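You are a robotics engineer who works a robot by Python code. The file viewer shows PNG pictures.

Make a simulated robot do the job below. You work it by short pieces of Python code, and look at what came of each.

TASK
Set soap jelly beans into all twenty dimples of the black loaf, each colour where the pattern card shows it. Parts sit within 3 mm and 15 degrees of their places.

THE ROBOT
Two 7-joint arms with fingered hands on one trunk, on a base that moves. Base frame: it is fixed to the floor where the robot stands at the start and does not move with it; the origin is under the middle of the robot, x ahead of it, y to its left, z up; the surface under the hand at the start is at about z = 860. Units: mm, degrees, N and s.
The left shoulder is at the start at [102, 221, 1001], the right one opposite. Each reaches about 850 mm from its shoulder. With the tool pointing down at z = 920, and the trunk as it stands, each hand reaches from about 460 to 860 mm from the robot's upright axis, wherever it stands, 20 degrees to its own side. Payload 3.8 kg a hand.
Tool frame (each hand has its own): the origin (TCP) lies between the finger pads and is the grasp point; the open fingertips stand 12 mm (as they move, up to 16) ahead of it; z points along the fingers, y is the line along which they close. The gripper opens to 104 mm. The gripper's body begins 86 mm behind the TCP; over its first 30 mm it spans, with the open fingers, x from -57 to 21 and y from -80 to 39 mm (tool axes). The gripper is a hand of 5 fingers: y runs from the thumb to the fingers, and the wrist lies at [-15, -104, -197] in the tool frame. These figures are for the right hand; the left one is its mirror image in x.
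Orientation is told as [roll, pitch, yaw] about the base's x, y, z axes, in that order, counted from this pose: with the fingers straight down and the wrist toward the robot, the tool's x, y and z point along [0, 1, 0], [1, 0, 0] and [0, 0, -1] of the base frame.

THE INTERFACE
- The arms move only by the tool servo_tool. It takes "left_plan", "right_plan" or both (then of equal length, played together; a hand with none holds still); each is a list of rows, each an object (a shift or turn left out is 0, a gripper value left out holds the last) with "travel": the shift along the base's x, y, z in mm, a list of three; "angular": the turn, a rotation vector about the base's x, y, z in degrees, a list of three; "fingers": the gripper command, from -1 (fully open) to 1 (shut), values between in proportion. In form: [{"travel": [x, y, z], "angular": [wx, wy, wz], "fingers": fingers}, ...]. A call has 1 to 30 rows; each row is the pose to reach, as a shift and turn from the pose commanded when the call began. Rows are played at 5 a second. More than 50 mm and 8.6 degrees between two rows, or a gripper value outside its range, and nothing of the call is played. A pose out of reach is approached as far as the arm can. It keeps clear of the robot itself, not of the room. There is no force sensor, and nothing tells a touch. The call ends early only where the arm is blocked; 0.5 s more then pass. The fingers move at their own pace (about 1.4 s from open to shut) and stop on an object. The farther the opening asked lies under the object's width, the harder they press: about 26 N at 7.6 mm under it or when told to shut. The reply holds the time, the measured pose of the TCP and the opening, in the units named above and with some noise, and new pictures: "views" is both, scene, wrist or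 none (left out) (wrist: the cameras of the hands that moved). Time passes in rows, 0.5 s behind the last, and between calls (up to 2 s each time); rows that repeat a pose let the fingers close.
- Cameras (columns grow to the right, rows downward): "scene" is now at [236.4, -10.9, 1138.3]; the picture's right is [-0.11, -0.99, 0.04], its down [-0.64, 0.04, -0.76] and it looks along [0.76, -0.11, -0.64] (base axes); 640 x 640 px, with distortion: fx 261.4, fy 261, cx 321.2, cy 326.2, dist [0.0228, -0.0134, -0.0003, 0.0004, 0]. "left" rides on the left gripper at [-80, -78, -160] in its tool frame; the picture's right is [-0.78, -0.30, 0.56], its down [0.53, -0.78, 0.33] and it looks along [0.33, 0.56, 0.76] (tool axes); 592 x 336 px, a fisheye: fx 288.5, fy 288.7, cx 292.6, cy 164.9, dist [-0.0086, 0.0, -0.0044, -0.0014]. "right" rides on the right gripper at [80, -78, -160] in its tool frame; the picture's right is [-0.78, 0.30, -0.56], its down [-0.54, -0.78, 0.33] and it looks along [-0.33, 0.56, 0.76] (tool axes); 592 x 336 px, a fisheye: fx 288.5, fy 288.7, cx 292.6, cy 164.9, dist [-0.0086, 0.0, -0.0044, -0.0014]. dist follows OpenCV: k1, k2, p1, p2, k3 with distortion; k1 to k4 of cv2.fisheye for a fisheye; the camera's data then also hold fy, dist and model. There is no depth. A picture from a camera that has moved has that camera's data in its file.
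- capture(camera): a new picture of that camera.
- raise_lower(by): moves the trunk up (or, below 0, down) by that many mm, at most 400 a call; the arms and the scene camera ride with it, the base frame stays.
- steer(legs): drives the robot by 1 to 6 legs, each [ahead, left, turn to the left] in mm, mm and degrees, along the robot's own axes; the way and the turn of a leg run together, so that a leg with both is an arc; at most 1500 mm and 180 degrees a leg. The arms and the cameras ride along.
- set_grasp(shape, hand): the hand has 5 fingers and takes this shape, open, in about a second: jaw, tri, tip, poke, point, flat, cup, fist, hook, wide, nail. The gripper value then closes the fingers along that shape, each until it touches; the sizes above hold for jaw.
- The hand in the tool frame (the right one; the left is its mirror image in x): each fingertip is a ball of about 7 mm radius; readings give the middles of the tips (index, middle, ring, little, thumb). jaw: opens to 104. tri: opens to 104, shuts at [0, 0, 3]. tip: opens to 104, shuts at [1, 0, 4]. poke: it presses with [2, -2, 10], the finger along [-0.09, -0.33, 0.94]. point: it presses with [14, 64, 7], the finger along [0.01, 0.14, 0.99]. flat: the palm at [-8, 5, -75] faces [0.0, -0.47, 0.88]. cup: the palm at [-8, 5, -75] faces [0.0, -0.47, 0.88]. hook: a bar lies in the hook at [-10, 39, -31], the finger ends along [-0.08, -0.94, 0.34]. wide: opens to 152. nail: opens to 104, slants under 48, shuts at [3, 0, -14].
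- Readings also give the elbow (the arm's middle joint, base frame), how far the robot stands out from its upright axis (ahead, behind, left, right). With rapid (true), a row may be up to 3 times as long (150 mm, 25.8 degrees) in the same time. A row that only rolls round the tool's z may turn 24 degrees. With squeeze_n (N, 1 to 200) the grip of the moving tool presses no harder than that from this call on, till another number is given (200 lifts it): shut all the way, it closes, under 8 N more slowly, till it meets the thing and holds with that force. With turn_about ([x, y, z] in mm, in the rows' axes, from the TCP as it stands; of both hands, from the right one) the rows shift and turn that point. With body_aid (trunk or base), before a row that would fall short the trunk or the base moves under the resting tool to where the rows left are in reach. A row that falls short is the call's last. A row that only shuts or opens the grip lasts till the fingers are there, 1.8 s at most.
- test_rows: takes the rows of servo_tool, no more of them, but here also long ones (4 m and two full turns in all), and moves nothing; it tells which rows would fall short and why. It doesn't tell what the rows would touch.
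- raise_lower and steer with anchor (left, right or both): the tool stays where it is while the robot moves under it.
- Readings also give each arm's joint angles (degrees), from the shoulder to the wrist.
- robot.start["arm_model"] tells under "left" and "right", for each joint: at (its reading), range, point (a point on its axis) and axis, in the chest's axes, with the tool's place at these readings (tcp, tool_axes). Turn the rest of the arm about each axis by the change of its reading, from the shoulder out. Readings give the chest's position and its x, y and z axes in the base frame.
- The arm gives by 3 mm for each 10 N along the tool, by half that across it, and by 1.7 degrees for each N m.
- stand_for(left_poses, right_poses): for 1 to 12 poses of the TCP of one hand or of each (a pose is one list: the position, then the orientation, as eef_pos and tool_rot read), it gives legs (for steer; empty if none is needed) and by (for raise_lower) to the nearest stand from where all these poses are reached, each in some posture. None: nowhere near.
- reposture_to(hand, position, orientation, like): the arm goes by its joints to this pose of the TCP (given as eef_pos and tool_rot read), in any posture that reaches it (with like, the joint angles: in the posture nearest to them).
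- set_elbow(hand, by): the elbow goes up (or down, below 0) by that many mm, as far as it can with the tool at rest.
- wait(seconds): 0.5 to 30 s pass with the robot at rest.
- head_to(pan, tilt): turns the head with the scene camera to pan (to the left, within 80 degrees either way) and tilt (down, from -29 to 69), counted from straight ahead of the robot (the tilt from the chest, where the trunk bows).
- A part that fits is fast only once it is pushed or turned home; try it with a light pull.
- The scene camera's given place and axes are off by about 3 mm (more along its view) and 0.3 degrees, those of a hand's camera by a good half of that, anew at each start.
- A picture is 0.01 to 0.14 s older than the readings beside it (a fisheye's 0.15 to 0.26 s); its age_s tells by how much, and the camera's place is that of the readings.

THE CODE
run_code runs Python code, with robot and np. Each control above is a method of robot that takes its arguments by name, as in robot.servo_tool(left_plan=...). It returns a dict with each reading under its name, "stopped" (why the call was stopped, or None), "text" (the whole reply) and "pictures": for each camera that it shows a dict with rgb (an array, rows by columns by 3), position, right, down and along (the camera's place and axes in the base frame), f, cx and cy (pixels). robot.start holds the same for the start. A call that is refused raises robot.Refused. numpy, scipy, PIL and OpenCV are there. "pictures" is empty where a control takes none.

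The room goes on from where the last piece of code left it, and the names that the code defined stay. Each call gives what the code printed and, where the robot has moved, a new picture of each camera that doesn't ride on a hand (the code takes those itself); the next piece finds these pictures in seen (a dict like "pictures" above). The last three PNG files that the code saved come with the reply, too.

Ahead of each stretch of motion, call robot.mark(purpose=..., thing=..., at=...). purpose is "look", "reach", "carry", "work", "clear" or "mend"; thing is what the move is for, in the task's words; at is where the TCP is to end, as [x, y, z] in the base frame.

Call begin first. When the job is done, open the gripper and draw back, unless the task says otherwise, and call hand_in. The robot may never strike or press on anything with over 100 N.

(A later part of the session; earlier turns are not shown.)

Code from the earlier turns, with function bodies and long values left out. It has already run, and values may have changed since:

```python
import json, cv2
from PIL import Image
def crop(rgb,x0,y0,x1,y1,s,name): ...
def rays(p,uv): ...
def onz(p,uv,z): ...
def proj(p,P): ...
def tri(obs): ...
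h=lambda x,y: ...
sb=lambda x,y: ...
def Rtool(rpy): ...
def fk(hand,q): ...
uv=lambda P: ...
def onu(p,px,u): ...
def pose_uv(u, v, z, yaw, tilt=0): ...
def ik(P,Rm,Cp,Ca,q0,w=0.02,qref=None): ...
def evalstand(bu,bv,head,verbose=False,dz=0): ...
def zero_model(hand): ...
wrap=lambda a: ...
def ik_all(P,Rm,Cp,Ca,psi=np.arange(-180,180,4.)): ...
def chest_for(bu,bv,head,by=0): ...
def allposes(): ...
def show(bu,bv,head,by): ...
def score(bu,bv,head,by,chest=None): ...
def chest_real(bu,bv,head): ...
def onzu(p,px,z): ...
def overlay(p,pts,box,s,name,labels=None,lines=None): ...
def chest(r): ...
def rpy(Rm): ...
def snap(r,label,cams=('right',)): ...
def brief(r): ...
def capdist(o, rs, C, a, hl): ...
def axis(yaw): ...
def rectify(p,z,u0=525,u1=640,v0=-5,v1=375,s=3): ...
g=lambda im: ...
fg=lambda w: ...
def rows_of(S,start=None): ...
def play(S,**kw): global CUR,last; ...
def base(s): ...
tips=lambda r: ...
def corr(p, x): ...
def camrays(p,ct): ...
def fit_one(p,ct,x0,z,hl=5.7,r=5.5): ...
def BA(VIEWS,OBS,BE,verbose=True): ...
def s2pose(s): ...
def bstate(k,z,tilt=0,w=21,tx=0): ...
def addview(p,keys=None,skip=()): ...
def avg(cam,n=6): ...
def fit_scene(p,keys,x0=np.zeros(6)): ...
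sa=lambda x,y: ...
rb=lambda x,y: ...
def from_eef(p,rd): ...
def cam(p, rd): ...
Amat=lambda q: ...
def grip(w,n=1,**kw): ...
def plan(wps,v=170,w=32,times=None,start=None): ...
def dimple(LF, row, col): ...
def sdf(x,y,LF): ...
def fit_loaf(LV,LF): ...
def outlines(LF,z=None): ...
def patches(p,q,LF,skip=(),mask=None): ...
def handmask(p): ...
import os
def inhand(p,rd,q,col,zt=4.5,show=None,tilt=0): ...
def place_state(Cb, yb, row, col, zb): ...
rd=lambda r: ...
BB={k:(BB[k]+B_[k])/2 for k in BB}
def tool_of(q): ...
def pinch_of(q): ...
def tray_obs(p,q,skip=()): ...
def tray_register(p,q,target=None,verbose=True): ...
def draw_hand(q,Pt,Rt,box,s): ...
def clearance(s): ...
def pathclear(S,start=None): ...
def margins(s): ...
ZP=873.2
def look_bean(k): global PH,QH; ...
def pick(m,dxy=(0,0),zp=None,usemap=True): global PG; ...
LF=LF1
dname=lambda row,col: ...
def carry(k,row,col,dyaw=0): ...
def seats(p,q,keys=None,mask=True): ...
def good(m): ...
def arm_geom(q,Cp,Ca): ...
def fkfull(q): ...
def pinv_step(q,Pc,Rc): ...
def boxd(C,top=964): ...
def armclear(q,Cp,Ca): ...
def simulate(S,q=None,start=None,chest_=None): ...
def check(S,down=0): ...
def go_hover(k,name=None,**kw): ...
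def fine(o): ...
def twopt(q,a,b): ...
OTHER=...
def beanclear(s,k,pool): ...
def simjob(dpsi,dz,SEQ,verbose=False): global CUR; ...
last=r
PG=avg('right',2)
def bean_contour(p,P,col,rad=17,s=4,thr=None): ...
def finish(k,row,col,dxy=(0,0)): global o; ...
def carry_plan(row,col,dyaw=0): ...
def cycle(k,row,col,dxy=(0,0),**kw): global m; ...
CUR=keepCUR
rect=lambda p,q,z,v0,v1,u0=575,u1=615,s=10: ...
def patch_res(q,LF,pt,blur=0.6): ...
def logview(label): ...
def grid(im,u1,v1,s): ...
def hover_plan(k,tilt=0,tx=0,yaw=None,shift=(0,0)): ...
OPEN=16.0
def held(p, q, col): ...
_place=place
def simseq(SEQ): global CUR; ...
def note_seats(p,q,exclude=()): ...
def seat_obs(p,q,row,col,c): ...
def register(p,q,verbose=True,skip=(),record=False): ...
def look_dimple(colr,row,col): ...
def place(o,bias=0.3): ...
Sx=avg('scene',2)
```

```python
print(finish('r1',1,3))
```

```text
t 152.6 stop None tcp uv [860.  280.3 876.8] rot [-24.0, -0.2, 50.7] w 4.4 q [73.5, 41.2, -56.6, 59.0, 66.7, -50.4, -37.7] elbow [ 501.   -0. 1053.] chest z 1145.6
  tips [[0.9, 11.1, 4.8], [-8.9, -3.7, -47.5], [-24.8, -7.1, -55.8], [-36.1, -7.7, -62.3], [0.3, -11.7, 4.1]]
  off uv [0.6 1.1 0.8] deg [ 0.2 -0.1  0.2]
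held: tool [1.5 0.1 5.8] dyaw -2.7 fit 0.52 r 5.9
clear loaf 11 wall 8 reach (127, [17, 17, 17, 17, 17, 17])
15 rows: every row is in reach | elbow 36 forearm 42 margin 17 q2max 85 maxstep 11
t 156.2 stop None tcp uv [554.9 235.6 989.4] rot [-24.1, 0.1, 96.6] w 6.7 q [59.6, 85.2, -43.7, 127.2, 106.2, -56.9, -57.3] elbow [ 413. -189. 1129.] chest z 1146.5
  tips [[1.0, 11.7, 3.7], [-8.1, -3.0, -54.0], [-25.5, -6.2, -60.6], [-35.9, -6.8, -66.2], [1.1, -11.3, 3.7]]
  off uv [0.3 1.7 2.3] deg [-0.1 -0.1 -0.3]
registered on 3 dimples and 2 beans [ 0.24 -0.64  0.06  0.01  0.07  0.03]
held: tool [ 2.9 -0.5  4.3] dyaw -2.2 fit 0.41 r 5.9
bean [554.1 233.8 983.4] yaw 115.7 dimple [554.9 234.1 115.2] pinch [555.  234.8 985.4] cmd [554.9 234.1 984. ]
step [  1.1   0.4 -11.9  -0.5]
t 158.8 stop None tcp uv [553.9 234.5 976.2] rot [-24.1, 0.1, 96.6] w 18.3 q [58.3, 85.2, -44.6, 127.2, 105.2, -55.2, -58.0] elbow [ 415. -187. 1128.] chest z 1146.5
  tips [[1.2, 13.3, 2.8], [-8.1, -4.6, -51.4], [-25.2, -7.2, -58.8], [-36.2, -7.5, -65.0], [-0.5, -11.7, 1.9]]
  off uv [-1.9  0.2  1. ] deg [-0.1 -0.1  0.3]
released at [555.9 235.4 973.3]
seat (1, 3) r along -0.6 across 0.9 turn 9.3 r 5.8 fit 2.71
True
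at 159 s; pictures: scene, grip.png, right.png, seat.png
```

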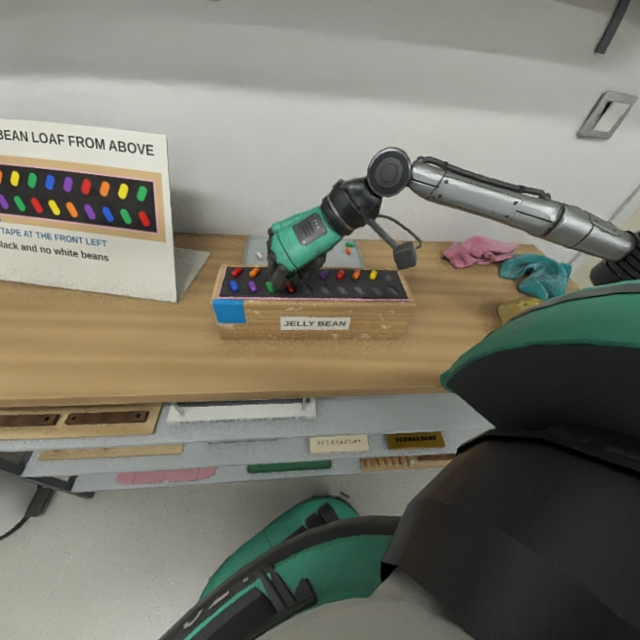

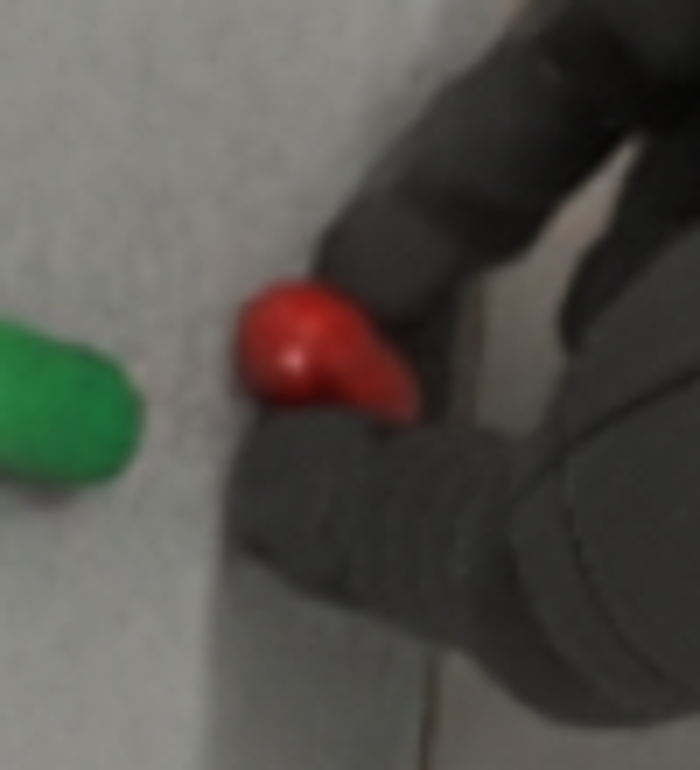

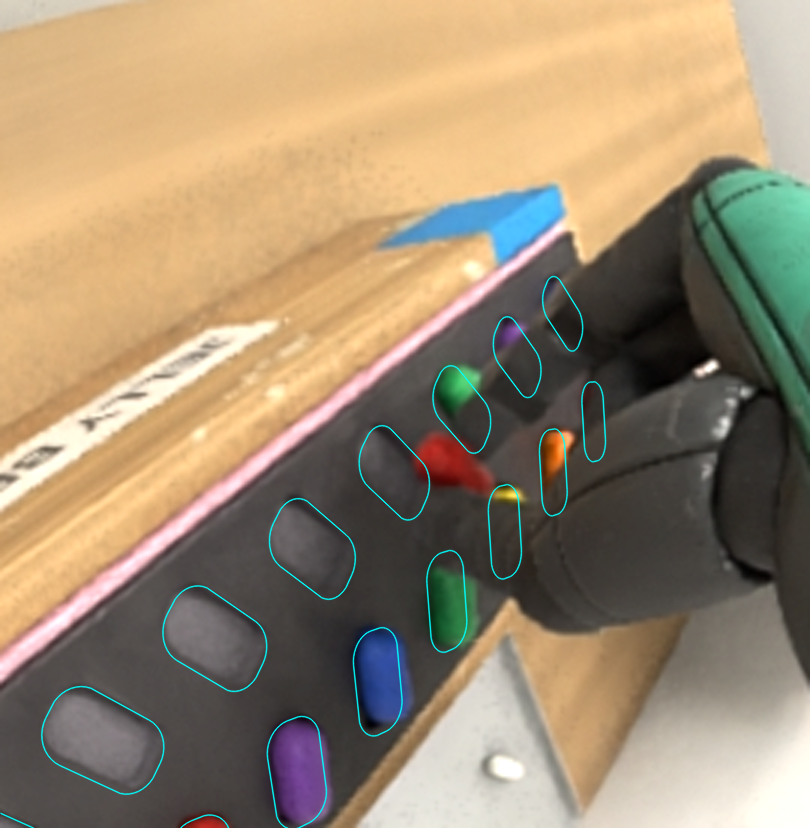

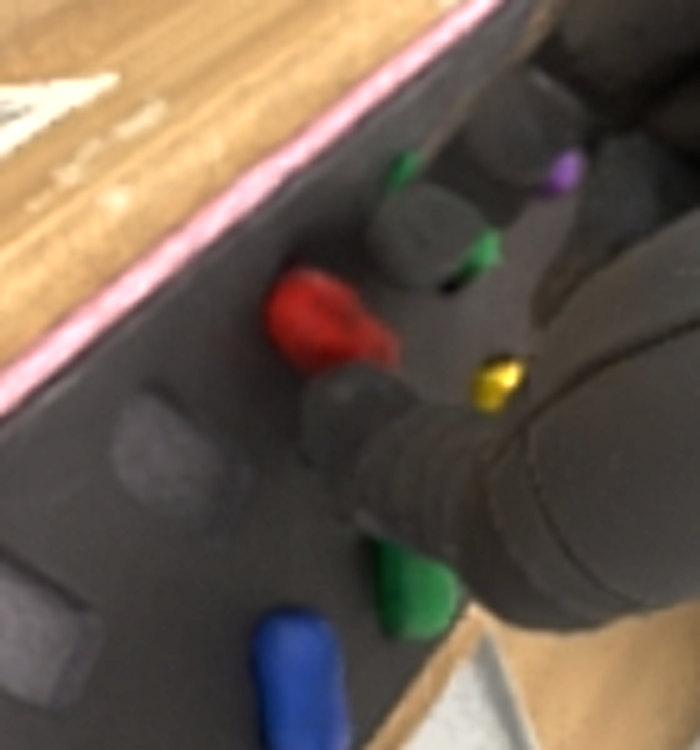

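```python
ZREL=972.9
for tl in (10,15):
  for dyaw in (0,5,9):
    for sx,sy in ((0,0),(0,2),(-1.5,2),(-1.5,2.5)):
        s_=np.array(bstate('y1',ZP,tl,OPEN)); s_[3]+=dyaw; a=np.radians(s_[3]); s_[:2]+=sy*np.array([np.cos(a),np.sin(a)])+sx*np.array([-np.sin(a),np.cos(a)])
        print(tl,dyaw,sx,sy,beanclear(s_,'y1',{**BB,**OTHER})[0],np.round(clearance(s_)[1]),end=' | ')
    print()
```

```text
10 0 0 0 -1.5 10.0 | 10 0 0 2 0.4 10.0 | 10 0 -1.5 2 0.5 8.0 | 10 0 -1.5 2.5 1.0 8.0 | 
10 5 0 0 -1.5 12.0 | 10 5 0 2 0.4 11.0 | 10 5 -1.5 2 0.7 10.0 | 10 5 -1.5 2.5 1.2 10.0 | 
10 9 0 0 -1.3 13.0 | 10 9 0 2 0.5 13.0 | 10 9 -1.5 2 0.9 12.0 | 10 9 -1.5 2.5 1.1 12.0 | 
15 0 0 0 -1.5 15.0 | 15 0 0 2 0.4 14.0 | 15 0 -1.5 2 0.5 13.0 | 15 0 -1.5 2.5 1.0 13.0 | 
15 5 0 0 -1.6 16.0 | 15 5 0 2 0.4 16.0 | 15 5 -1.5 2 0.6 15.0 | 15 5 -1.5 2.5 0.9 15.0 | 
15 9 0 0 -1.4 18.0 | 15 9 0 2 0.4 18.0 | 15 9 -1.5 2 0.4 16.0 | 15 9 -1.5 2.5 0.7 16.0 |
at 159 s; pictures: none, as the robot has not moved
```

```python
print(cycle('y1',1,4,dxy=(0.6,2.4),tilt=10,shift=(0.6,2.4)))
```

```text
y1 clear loaf 16 wall 9; at the bean 74 9
14 rows: every row is in reach | elbow 48 forearm 50 margin 17 q2max 86 maxstep 14
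t 162.0 stop None tcp uv [845.4 213.1 900.8] rot [-9.9, 0.1, 54.6] w 16.8 q [76.6, 45.8, -52.6, 51.2, 86.6, -64.7, -52.9] elbow [ 503.  -21. 1073.] chest z 1146.1
  tips [[1.1, 15.3, 3.5], [-8.7, -3.8, -46.5], [-25.1, -7.2, -54.6], [-36.3, -7.6, -61.8], [0.0, -15.0, 3.3]]
  off uv [-1.3 -0.2  0.7] deg [-0.   0.1 -0. ]
tray reg on 2 [ 1.02 -0.56 -0.47  0.04  0.05  0.  ] {'g2': ([-0.5, -0.3], 0.1, 0.4), 'r4': ([0.3, 0.2], -0.4, 0.2), 'y1': ([-1.3, -0.1], 2.1, 0.2)}
bean [844.4 210.9 871.8] yaw 77.7 fit 0.23 n 42 pinch [845.7 214.  898.6] cmd [846.3 213.5 897. ]
t 163.9 stop None tcp uv [846.4 215.  876.1] rot [-9.9, 0.1, 54.6] w 8.0 q [74.3, 45.1, -52.2, 50.0, 86.7, -62.6, -54.5] elbow [ 503.  -19. 1066.] chest z 1146.1
  tips [[1.0, 12.8, 3.8], [-8.7, -3.8, -46.5], [-25.1, -7.2, -54.6], [-36.3, -7.6, -61.8], [-0.1, -11.3, 3.7]]
  off uv [-0.1  2.1  0.9] deg [-0.   0.1 -0. ]
held: tool [0.6 1.3 5.2] dyaw -0.8 fit 0.27 r 5.9
clear loaf 11 wall 10 reach (119, [25, 25, 25, 25, 20, 12])
14 rows: every row is in reach | elbow 53 forearm 55 margin 25 q2max 83 maxstep 12
t 167.3 stop None tcp uv [555.6 203.3 989.1] rot [-9.8, 0.2, 95.0] w 8.6 q [62.5, 82.4, -43.7, 118.8, 114.4, -71.0, -55.5] elbow [ 424. -182. 1121.] chest z 1144.2
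  tips [[1.0, 12.8, 3.8], [-9.7, -2.8, -52.8], [-24.9, -6.1, -62.4], [-37.2, -6.8, -67.2], [-0.4, -10.4, 3.1]]
  off uv [0.1 1.  2. ] deg [-0.2  0.2  0.1]
registered on 3 dimples and 1 beans [ 0.38 -0.69  0.13  0.04  0.04  0.02]
held: tool [1.3 1.5 4.7] dyaw -0.2 fit 0.42 r 6.0
bean [554.  204.4 983.4] yaw 115.8 dimple [555.1 202.1 115.2] pinch [554.6 203.1 985.1] cmd [555.1 202.1 984. ]
step [  1.3  -2.2 -11.5  -0.6]
t 170.0 stop None tcp uv [557.1 200.8 975.2] rot [-10.0, 0.2, 94.5] w 21.8 q [60.9, 83.4, -44.4, 119.2, 114.1, -69.0, -56.4] elbow [ 419. -185. 1121.] chest z 1144.2
  tips [[0.3, 20.0, 4.6], [-9.1, -4.3, -49.5], [-24.4, -7.2, -56.0], [-36.1, -7.7, -63.2], [0.3, -15.4, 2.9]]
  off uv [ 0.2  0.6 -0.4] deg [-0.2 -0.   0.2]
released at [555.7 200.8 972.6]
seat (1, 4) y along -0.6 across 0.1 turn -1.5 r 5.9 fit 0.38
True
at 170 s; pictures: scene, grip.png, right.png, seat.png
```

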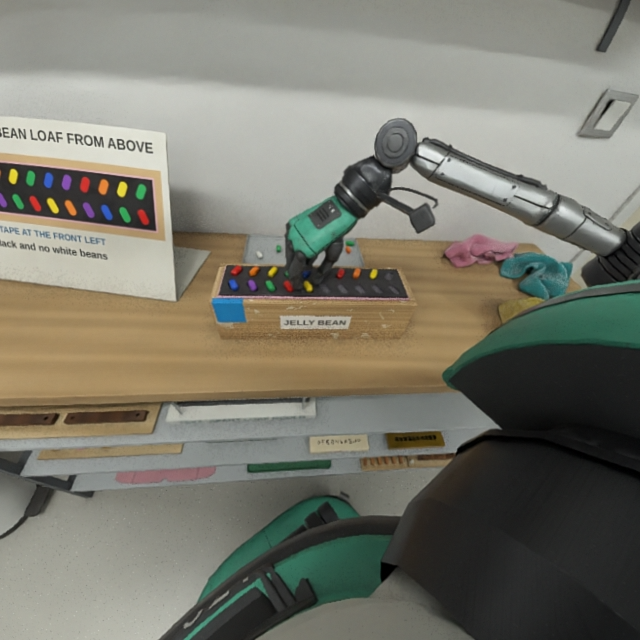

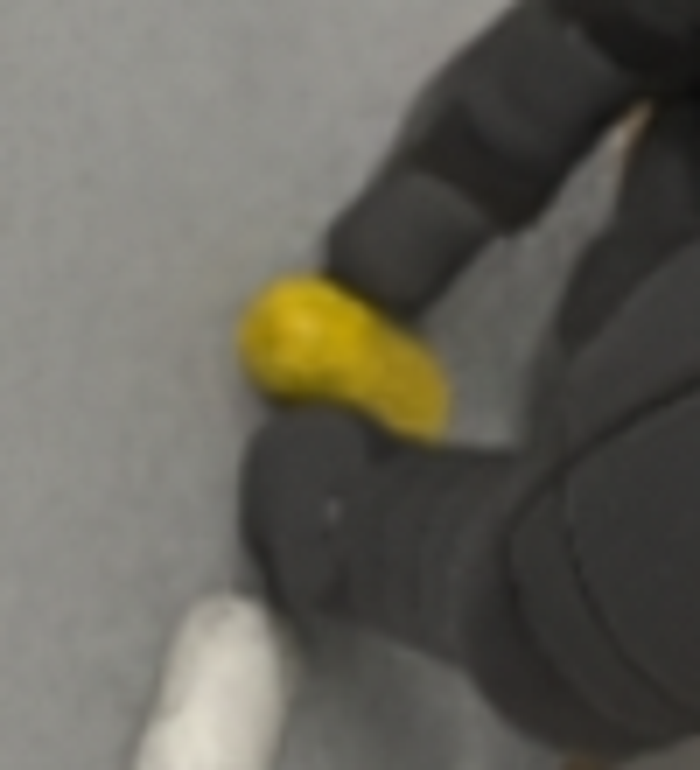

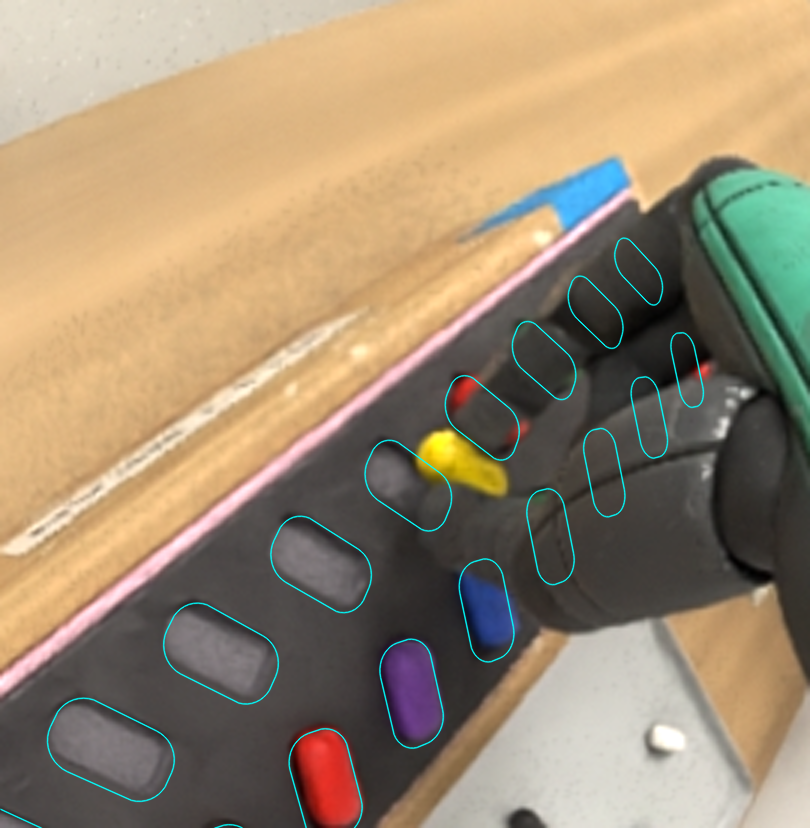

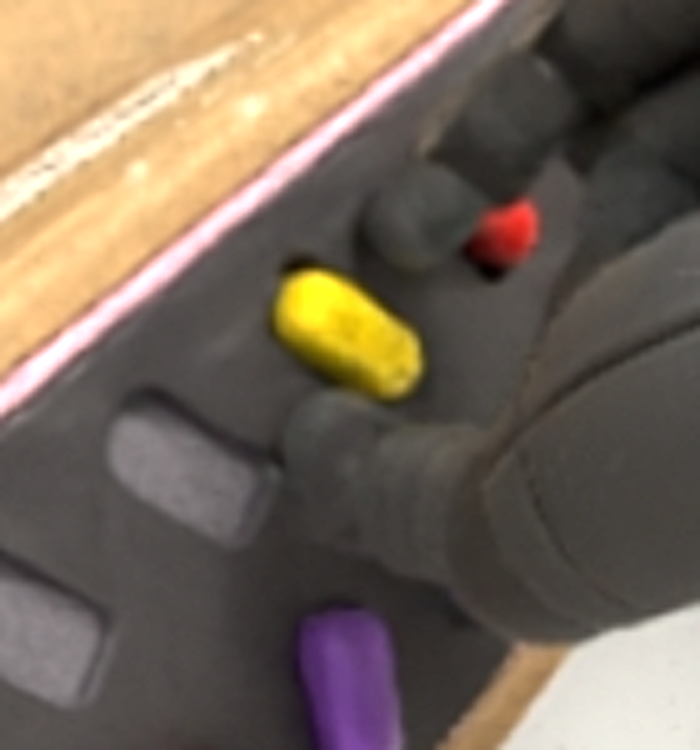

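```python
print(cycle('o1',1,5,tilt=12))
```

```text
o1 clear loaf 16 wall 40; at the bean 77 40
14 rows: every row is in reach | elbow 85 forearm 86 margin 25 q2max 84 maxstep 14
t 173.1 stop None tcp uv [824.8  80.1 901.3] rot [-12.0, -0.1, 75.5] w 16.2 q [71.7, 57.7, -45.7, 47.6, 101.2, -80.2, -87.8] elbow [ 487.  -82. 1080.] chest z 1144.4
  tips [[-0.1, 14.4, 3.5], [-8.9, -4.8, -46.9], [-24.2, -7.1, -56.2], [-35.9, -7.6, -61.8], [0.3, -15.4, 2.9]]
  off uv [-0.9  1.5  1.2] deg [ 0.1 -0.  -0.1]
tray reg on 3 [ 0.52  0.14 -0.78  0.05  0.09 -0.01] {'b2': ([-0.1, -0.1], 1.3, 0.3), 'g2': ([-0.1, -0.7], -3.3, 0.4), 'o1': ([-0.3, 0.5], 3.4, 0.5), 'p3': ([0.2, 0.4], 0.0, 0.2), 'r4': ([0.1, -0.1], 2.8, 0.3)}
bean [825.   79.1 871.8] yaw 100.1 fit 0.47 n 43 pinch [824.8  79.8 899.2] cmd [825.3  78.6 897. ]
t 175.0 stop None tcp uv [826.2  78.3 875.5] rot [-12.0, -0.2, 75.5] w 8.5 q [69.4, 56.5, -45.3, 45.8, 101.5, -78.4, -90.1] elbow [ 487.  -76. 1069.] chest z 1144.4
  tips [[1.2, 11.1, 3.7], [-7.5, -5.0, -49.6], [-24.0, -6.3, -58.0], [-36.4, -8.2, -64.1], [0.7, -12.0, 2.1]]
  off uv [0.4 0.2 0.7] deg [ 0.2 -0.  -0.1]
held: tool [ 3.  -1.   3.8] dyaw -1.3 fit 0.46 r 5.9
clear loaf 11 wall 39 reach (121, [-74, 23, 23, 23, 19, 11])
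14 rows: every row is in reach | elbow 85 forearm 87 margin 23 q2max 92 maxstep 13
t 178.2 stop None tcp uv [555.  171.9 987.6] rot [-12.1, 0.1, 95.2] w 6.0 q [56.1, 92.0, -40.5, 121.3, 120.6, -66.2, -63.6] elbow [ 393. -202. 1153.] chest z 1147.1
  tips [[1.2, 11.1, 3.7], [-7.9, -2.7, -54.0], [-26.1, -5.9, -61.6], [-36.0, -6.8, -66.3], [0.7, -12.0, 2.1]]
  off uv [-0.6  1.5  0.5] deg [-0.1 -0.1 -0.2]
registered on 3 dimples and 1 beans [ 0.57 -0.46 -0.11  0.02  0.05  0.  ]
held: tool [ 3.3 -0.8  3.7] dyaw -3.0 fit 0.36 r 5.9
bean [553.7 169.2 983.8] yaw 113.4 dimple [555.2 170.2 115.2] pinch [555.2 170.9 985. ] cmd [555.2 170.2 984. ]
step [  1.7   1.1 -11.6   1.8]
t 180.9 stop None tcp uv [556.4 171.8 977.2] rot [-12.1, 0.2, 97.0] w 18.8 q [55.1, 91.0, -41.3, 120.3, 120.3, -66.2, -66.3] elbow [ 396. -201. 1148.] chest z 1146.6
  tips [[0.3, 17.7, 4.6], [-9.4, -2.4, -47.5], [-24.9, -6.9, -56.2], [-36.5, -8.5, -61.9], [0.2, -17.7, 3.3]]
  off uv [-0.9  0.3  1.7] deg [-0.2 -0.1 -0.2]
released at [556.5 172.3 973.4]
seat (1, 5) o along -0.6 across 1.6 turn 1.5 r 6.0 fit 0.58
True
at 181 s; pictures: scene, grip.png, right.png, seat.png
```

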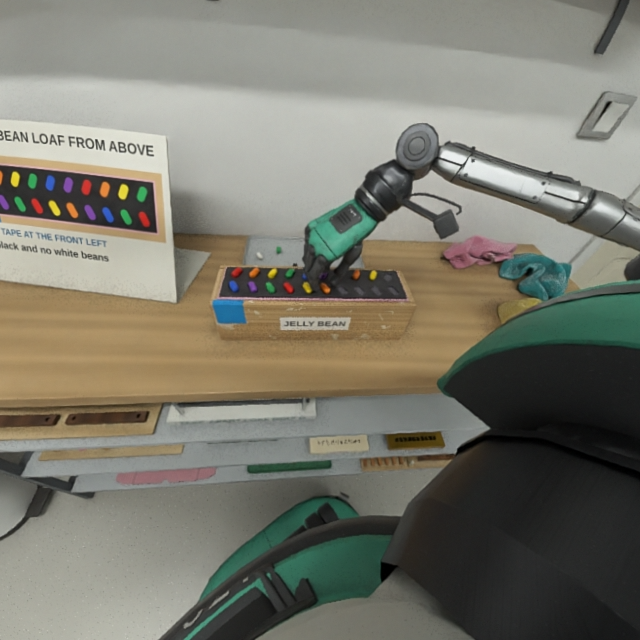

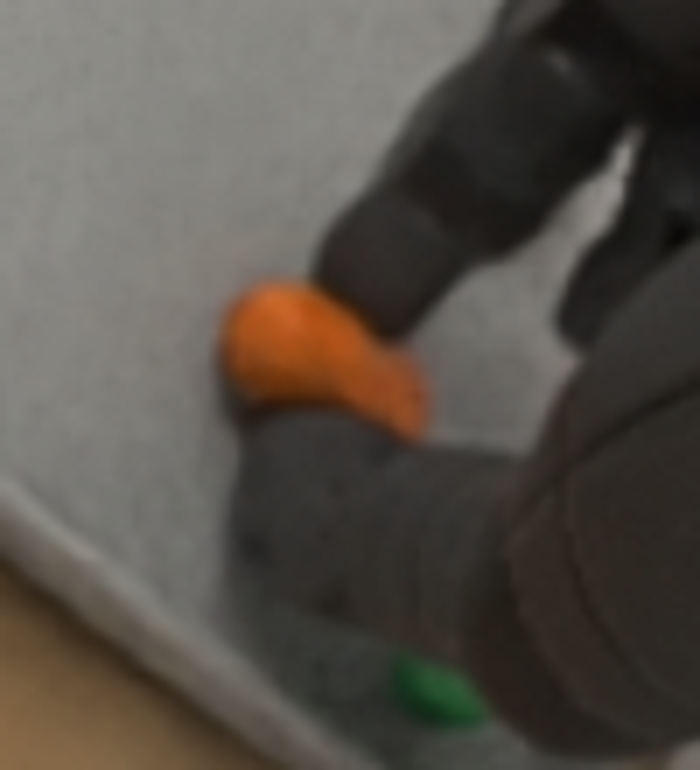

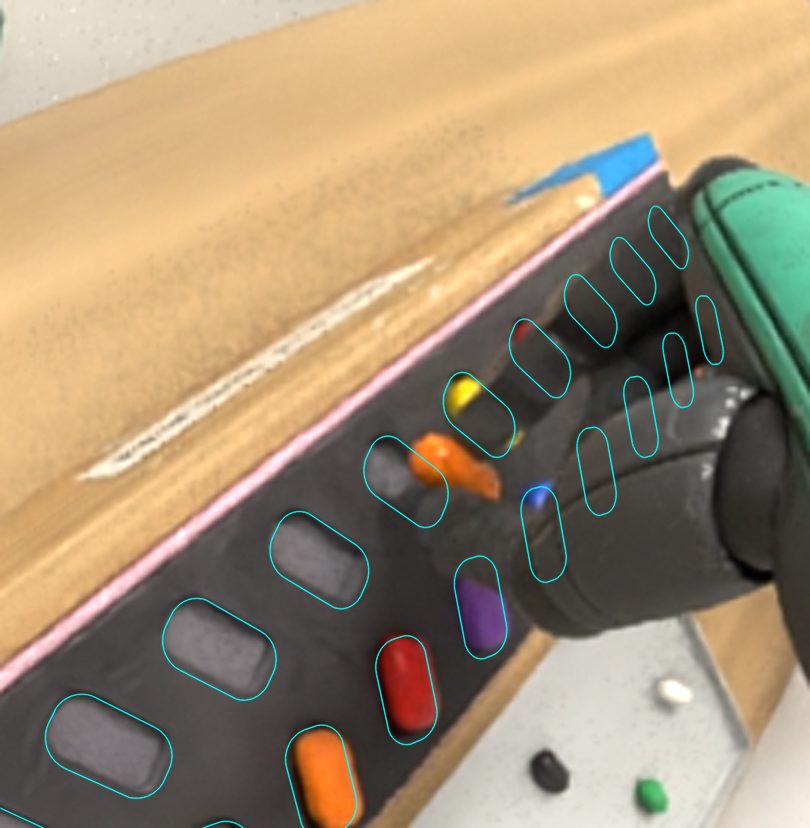

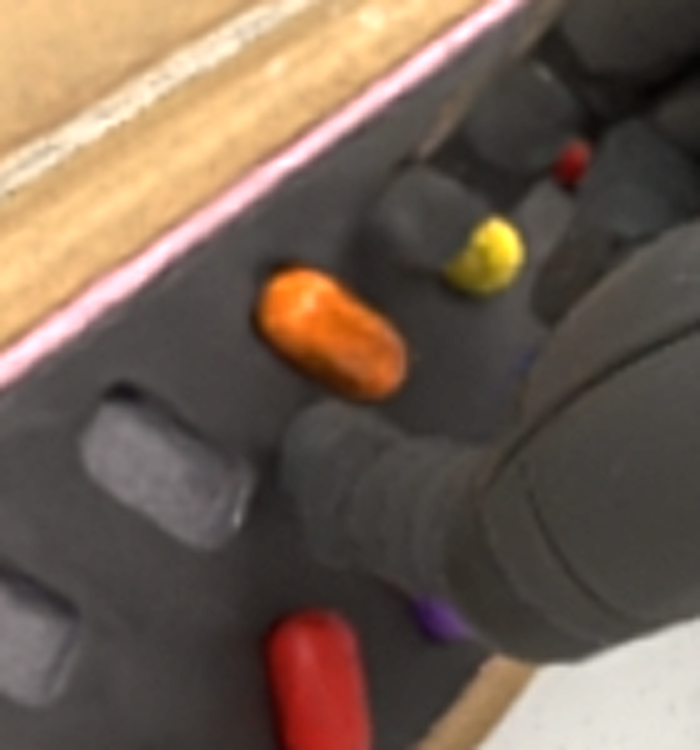

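```python
print(cycle('p3',1,6,tilt=0))
```

```text
p3 clear loaf 18 wall 140; at the bean 45 140
11 rows: every row is in reach | elbow 167 forearm 91 margin 24 q2max 91 maxstep 11
t 183.7 stop None tcp uv [695.7  89.7 901.4] rot [0.1, -0.2, 73.2] w 18.0 q [55.4, 78.9, -46.6, 84.4, 116.0, -72.9, -66.0] elbow [ 430. -169. 1101.] chest z 1145.4
  tips [[1.3, 14.5, 4.4], [-9.1, -4.0, -46.2], [-24.9, -7.1, -55.0], [-35.8, -8.2, -60.6], [0.0, -15.7, 3.0]]
  off uv [-1.4  1.1  1.4] deg [0.2 0.  0. ]
tray reg on 2 [ 0.73  0.52  0.07 -0.03  0.04 -0.01] {'b2': ([-0.5, 0.2], 1.9, 0.5), 'p3': ([0.0, 0.4], 2.2, 0.2), 'r4': ([0.3, 0.2], 0.6, 0.3)}
bean [696.1  88.9 871.8] yaw 96.4 fit 0.21 n 39 pinch [696.2  89.1 898.3] cmd [696.1  88.5 897. ]
t 186.0 stop None tcp uv [695.7  89.5 875.4] rot [0.1, -0.2, 73.2] w 8.4 q [53.0, 78.1, -47.4, 83.6, 116.1, -70.4, -68.0] elbow [ 432. -169. 1097.] chest z 1145.4
  tips [[1.1, 11.4, 3.8], [-8.1, -2.8, -52.3], [-25.0, -6.6, -60.2], [-36.0, -7.2, -66.7], [-0.5, -11.9, 3.1]]
  off uv [-1.3  1.   0.1] deg [0.2 0.  0. ]
held: tool [0.6 0.8 4.8] dyaw -1.4 fit 0.42 r 5.7
clear loaf 12 wall 133 reach (113, [-12, 31, 25, 17, 10, 2])
13 rows: every row is in reach | elbow 161 forearm 93 margin 26 q2max 88 maxstep 10
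t 189.1 stop None tcp uv [556.  140.1 987.7] rot [0.0, 0.3, 95.6] w 8.1 q [56.8, 87.9, -39.8, 112.6, 124.2, -80.5, -61.9] elbow [ 404. -197. 1135.] chest z 1145.4
  tips [[1.1, 11.4, 3.8], [-8.6, -2.3, -57.3], [-25.1, -5.9, -64.9], [-37.2, -6.8, -69.1], [-0.5, -11.9, 3.1]]
  off uv [-0.2  1.3  0.7] deg [-0.3 -0.  -0. ]
registered on 3 dimples and 1 beans [-0.11 -1.34  0.93  0.1   0.02  0.07]
held: tool [0.8 0.5 4.7] dyaw -1.9 fit 0.38 r 6.0
bean [554.1 140.6 982.3] yaw 114.7 dimple [555.3 138.3 115.2] pinch [554.2 140.  984.1] cmd [555.3 138.3 984. ]
step [  1.5  -2.2 -11.    0.5]
t 191.4 stop None tcp uv [558.6 136.9 978. ] rot [0.0, 0.2, 95.9] w 17.5 q [55.6, 88.4, -40.6, 112.4, 124.2, -79.3, -63.8] elbow [ 406. -197. 1136.] chest z 1145.4
  tips [[0.1, 16.7, 4.1], [-8.6, -2.3, -57.3], [-25.1, -5.9, -64.9], [-37.2, -6.8, -69.1], [-0.3, -17.0, 3.1]]
  off uv [0.8 0.3 2. ] deg [-0.2 -0.  -0.2]
released at [555.4 137.1 972.6]
seat (1, 6) p along -1.1 across 0.2 turn -1.8 r 5.9 fit 0.44
True
at 191 s; pictures: scene, grip.png, right.png, seat.png
```

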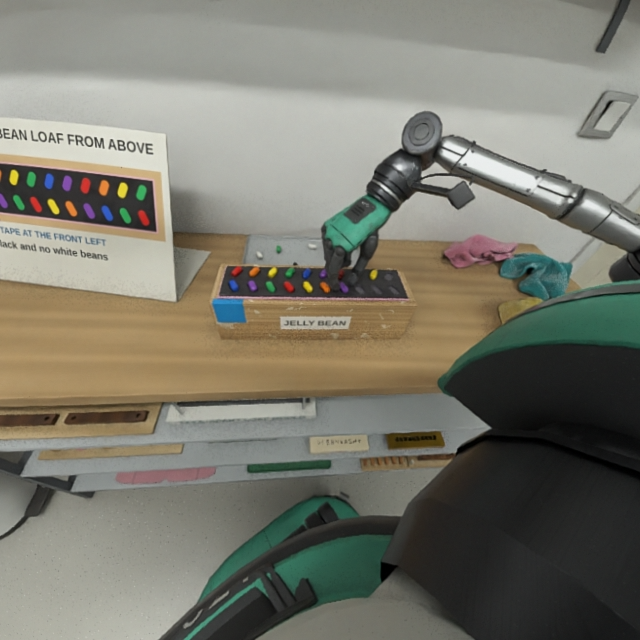

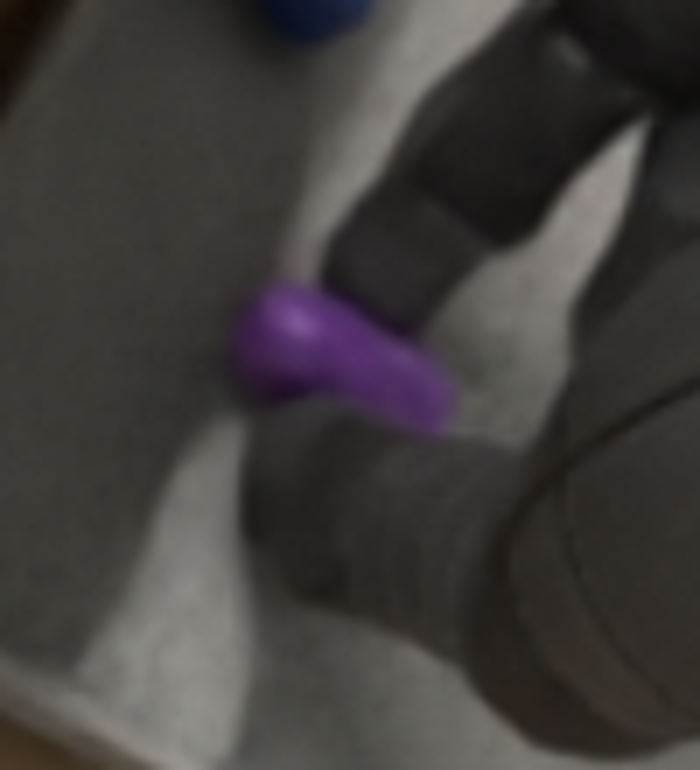

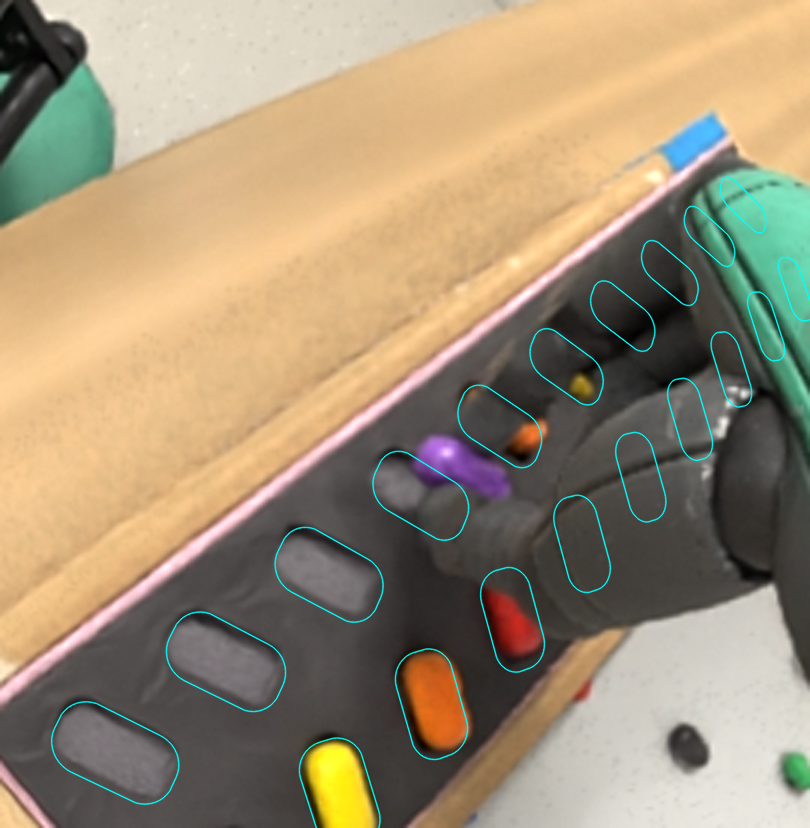

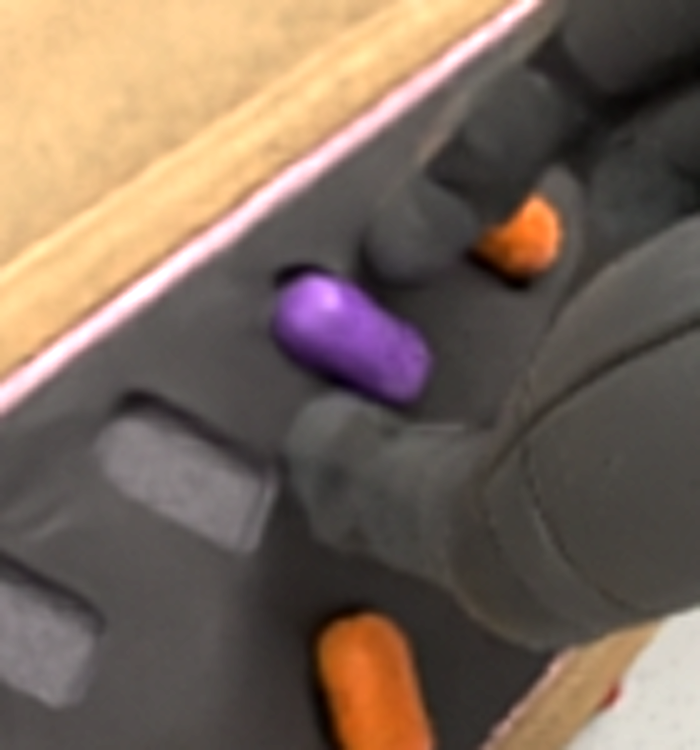

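```python
m=go_hover('b2',tilt=-12,shift=(0.9,1.2))
```

```text
b2 clear loaf 14 wall 158; at the bean 14 158
16 rows: every row is in reach | elbow 204 forearm 65 margin 32 q2max 90 maxstep 10
t 194.9 stop None tcp uv [672.9 129.2 898.4] rot [12.1, -0.1, 30.6] w 15.0 q [46.7, 89.1, -45.8, 103.7, 105.8, -47.5, -10.3] elbow [ 400. -195. 1131.] chest z 1145.4
  tips [[-0.2, 14.9, 4.3], [-9.0, -4.4, -46.9], [-25.0, -7.6, -54.7], [-36.2, -7.8, -62.6], [0.3, -16.2, 3.6]]
  off uv [-0.7  1.1 -1.3] deg [ 0.1 -0.   0.2]
tray reg on 1 [ 0.76 -1.08  0.08  0.07  0.05  0.01] {'g2': ([-2.8, -1.7], -0.4, 0.2), 'r4': ([-0.5, -0.5], 0.4, 0.3)}
bean not seen
at 195 s; pictures: scene, right.png
```

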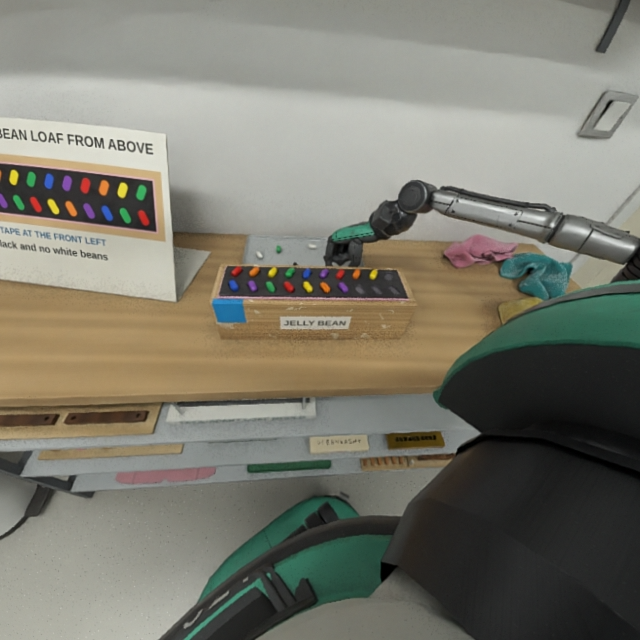

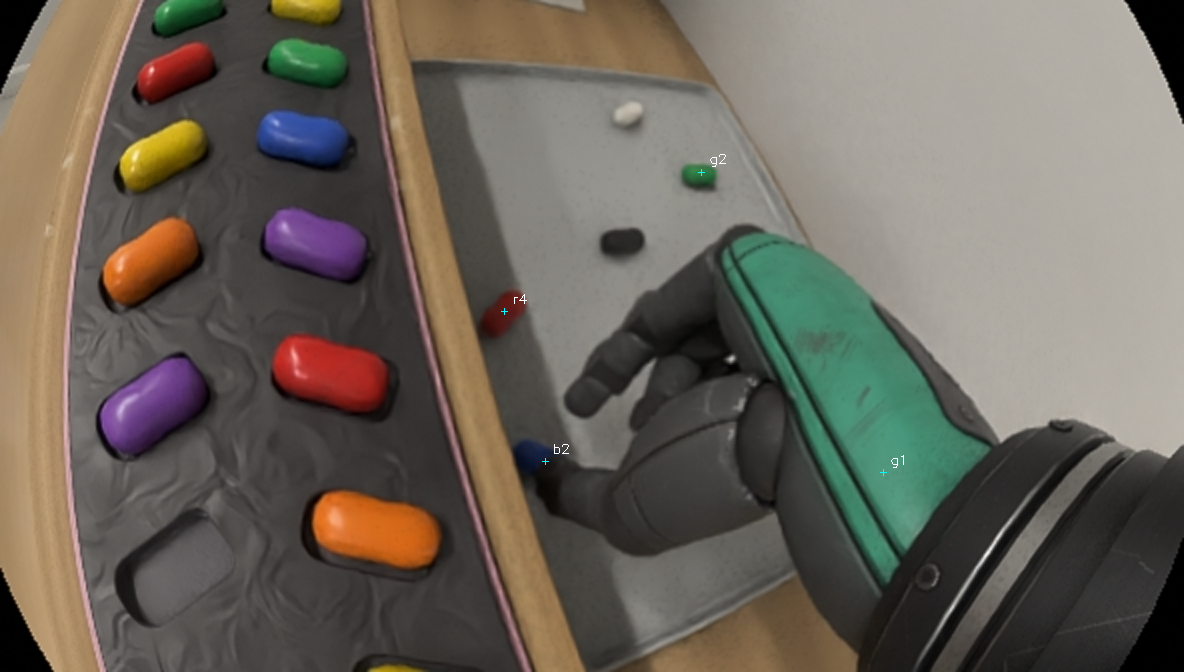

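```python
def capsule_outline(q,b,r=5.8,z=None):
    C=np.r_[b[:2],b[2] if z is None else z]; a=axis(b[3]); w=C-q['position']; w/=np.linalg.norm(w)
    e1=a-w*(a@w); e1/=np.linalg.norm(e1); e2=np.cross(w,e1); t=np.linspace(-np.pi/2,3*np.pi/2,41)
    P=C+np.outer(6*np.sign(np.cos(t)+1e-9),a)+r*(np.outer(np.cos(t),e1)+np.outer(np.sin(t),e2)); return np.vstack([P,P[:1]])
Pc,Rc=s2pose(CUR); q0=cam(PH,last); print('pinch by reading',pinch_of(q0).round(1),'by tray',pinch_of(QH).round(1),'cmd',CUR[:3].round(1))
ql=register(PH,q0); print('by loaf',pinch_of(ql).round(1))
ims=[]
for qq in (QH,ql):
    qq=dict(qq); qq['rgb']=np.clip(PH['rgb']*2.5,0,255).astype(np.uint8); overlay(qq,None,(225,135,305,260),7,'t.png',lines=[capsule_outline(qq,BB[k]) for k in ('b2','r4')]); ims.append(np.array(Image.open('t.png')))
os.remove('t.png'); Image.fromarray(np.hstack(ims)).save('a.png'); PB2=PH; QB2=ql
seats(PH,ql)
Image.fromarray(rectify({**ql,'rgb':np.clip(PH['rgb']*1.5,0,255).astype(np.uint8)},LF[3],532,618,85,255,7)).save('b.png')
```

```text
pinch by reading [672.1 129.7 895.4] by tray [673.1 130.6 896.2] cmd [672.4 129.1 897. ]
registered on 1 dimples and 5 beans [ 0.01 -1.51 -1.88  0.06 -0.05  0.03]
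by loaf [671.3 130.7 898.4]
seat (0, 2) y along -1.3 across -1.2 turn 3.8 r 6.0 fit 0.42
seat (0, 3) g along -0.9 across -1.1 turn 1.8 r 5.8 fit 0.28
seat (0, 4) b along -3.0 across -0.8 turn 5.4 r 6.0 fit 0.23
seat (0, 5) p along -1.7 across -0.9 turn -2.6 r 6.0 fit 0.24
seat (0, 6) r along -2.5 across 0.1 turn 0.0 r 6.0 fit 0.23
seat (0, 7) o along -0.6 across 1.1 turn 0.4 r 6.0 fit 0.26
seat (1, 2) g along -1.3 across 1.7 turn 0.1 r 5.4 fit 0.53
seat (1, 3) r along -0.4 across 1.6 turn 5.6 r 5.7 fit 0.27
seat (1, 4) y along -0.2 across 0.2 turn 2.9 r 5.8 fit 0.25
seat (1, 5) o along -0.0 across 1.2 turn 4.7 r 6.0 fit 0.26
seat (1, 6) p along -0.1 across -0.0 turn 0.7 r 6.0 fit 0.30
at 195 s; pictures: a.png, b.png
```

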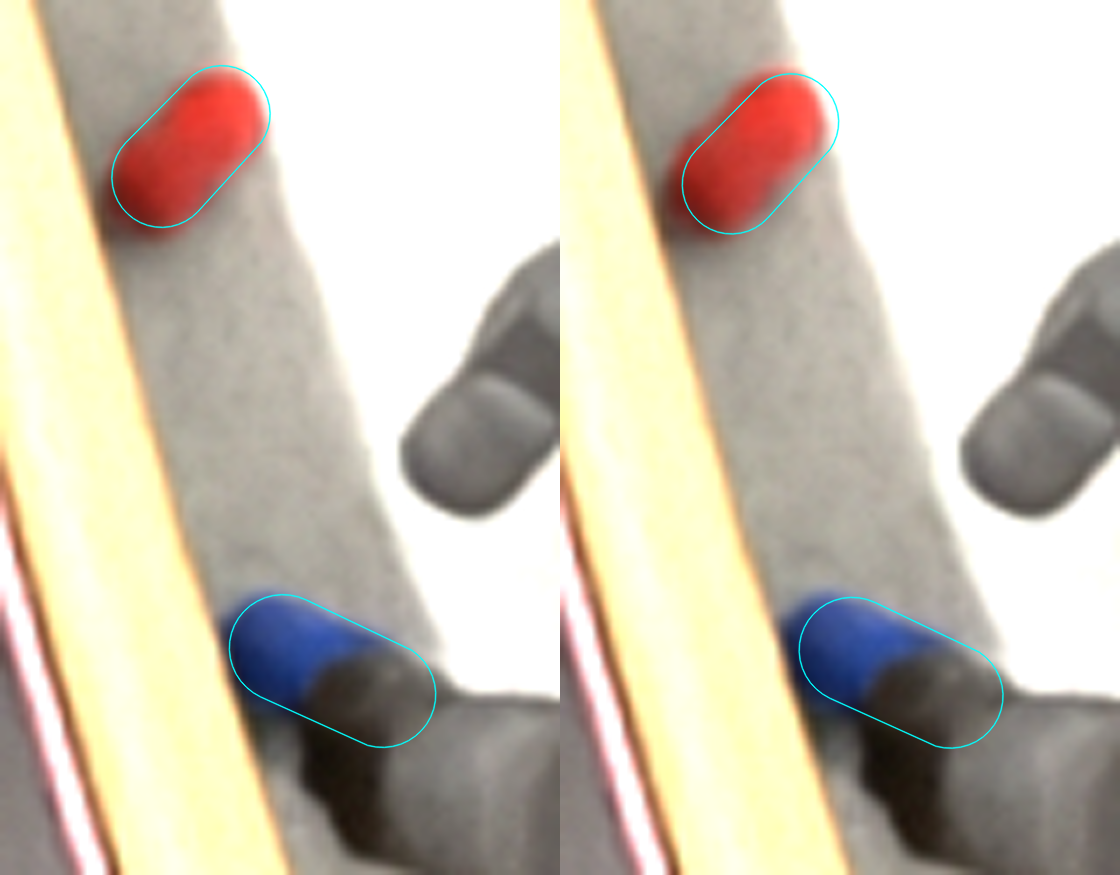

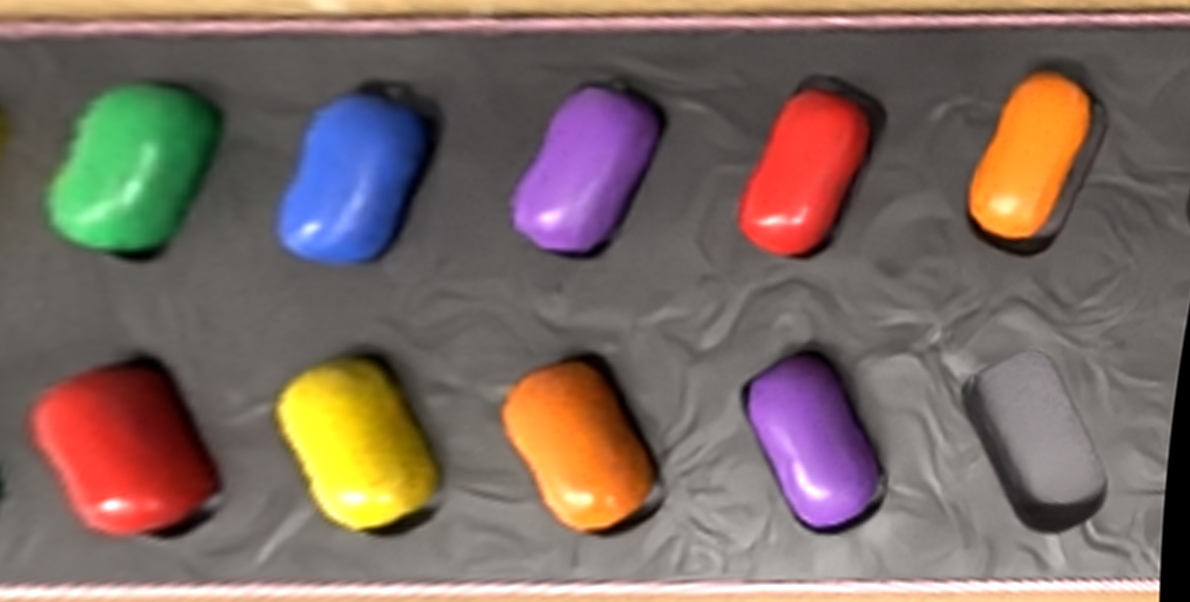

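```python
m=dict(k='b2',X=uv(BB['b2'][:3])+[-0.8,0,0],yaw=BB['b2'][3],e=0.3,pin=pinch_of(QH)+[0,0,0.6])
o=pick(m,dxy=(0.8,1.0))
Image.fromarray(np.clip(cv2.resize(PG['rgb'][165:275,235:335],None,fx=7,fy=7,interpolation=cv2.INTER_CUBIC)*2.0,0,255).astype(np.uint8)).save('grip.png')
```

```text
t 197.0 stop None tcp uv [672.9 127.  877.2] rot [12.1, -0.2, 30.6] w 4.7 q [44.8, 88.4, -47.2, 103.0, 105.6, -44.5, -11.8] elbow [ 404. -198. 1127.] chest z 1145.3
  tips [[1.5, 9.9, 5.1], [-8.8, -5.1, -50.2], [-25.4, -6.8, -58.5], [-36.1, -8.2, -65.0], [0.6, -11.9, 3.7]]
  off uv [0.3 0.1 1.1] deg [ 0.2 -0.1  0.2]
held: tool [1.2 0.  5.8] dyaw 7.0 fit 3.42 r 5.8
at 197 s; pictures: scene, grip.png
```

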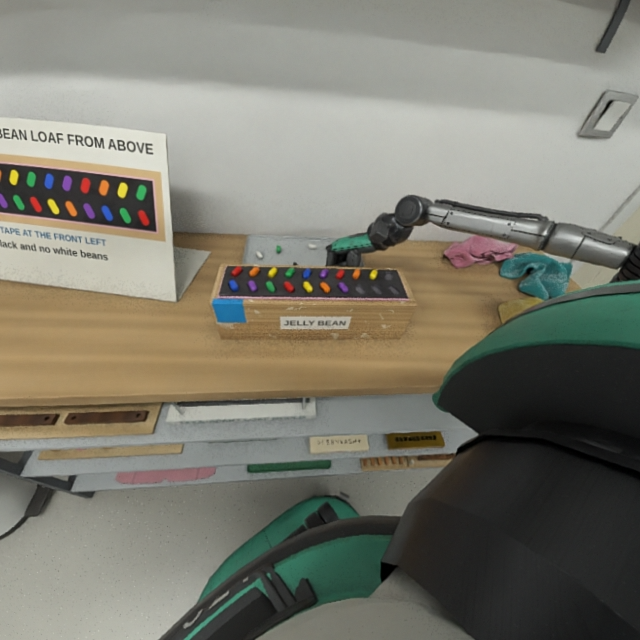

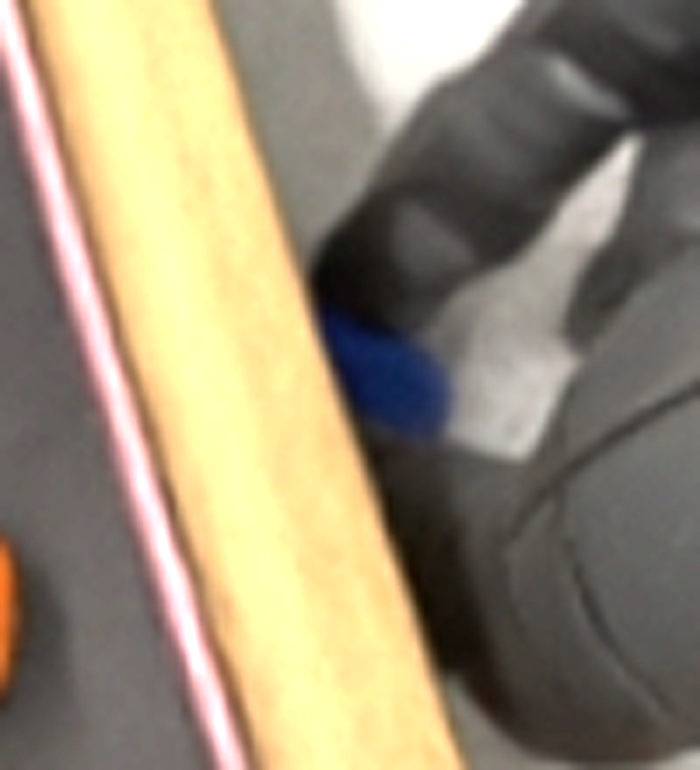

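```python
PGb2=PG; rdGb2=rd(last); CURb2=CUR.copy()
o=carry('b2',1,7)
if fine(o): print(place(o))
```

```text
clear loaf 12 wall 157 reach (104, [20, 22, 15, 9, 2, -6])
16 rows: every row is in reach | elbow 190 forearm 67 margin 23 q2max 89 maxstep 12
t 200.5 stop None tcp uv [557.2 107.6 987.2] rot [12.0, 0.3, 94.1] w 4.5 q [58.4, 84.3, -41.5, 104.0, 126.4, -92.2, -58.4] elbow [ 416. -186. 1125.] chest z 1147.1
  tips [[1.2, 10.1, 4.1], [-8.4, -1.4, -56.7], [-24.6, -4.9, -64.1], [-36.6, -5.9, -68.7], [0.6, -11.9, 3.7]]
  off uv [0.3 0.6 0.5] deg [-0.3 -0.  -0.1]
registered on 2 dimples and 0 beans [-0.1  -1.31  0.86  0.13 -0.01  0.03]
held: tool [ 1.3 -0.3  5.3] dyaw -0.0 fit 0.42 r 6.3
bean [553.7 107.4 981.8] yaw 115.2 dimple [555.5 106.4 115.2] pinch [554.3 108.  984. ] cmd [555.5 106.4 984. ]
step [  2.   -0.9 -10.6   0. ]
t 203.2 stop None tcp uv [557.8 107.1 976.4] rot [12.1, 0.3, 94.1] w 21.2 q [57.1, 84.7, -42.2, 103.9, 126.1, -90.9, -59.8] elbow [ 415. -186. 1126.] chest z 1147.1
  tips [[0.0, 17.4, 3.7], [-9.5, -4.3, -46.8], [-24.9, -6.4, -56.7], [-35.6, -8.3, -62.9], [-0.9, -18.3, 3.1]]
  off uv [-1.2  0.9  0.3] deg [-0.3  0.1 -0.1]
released at [555.8 106.6 972.2]
seat (1, 7) b along -0.9 across 0.5 turn -1.4 r 6.2 fit 0.56
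True
at 203 s; pictures: scene, right.png, seat.png
```

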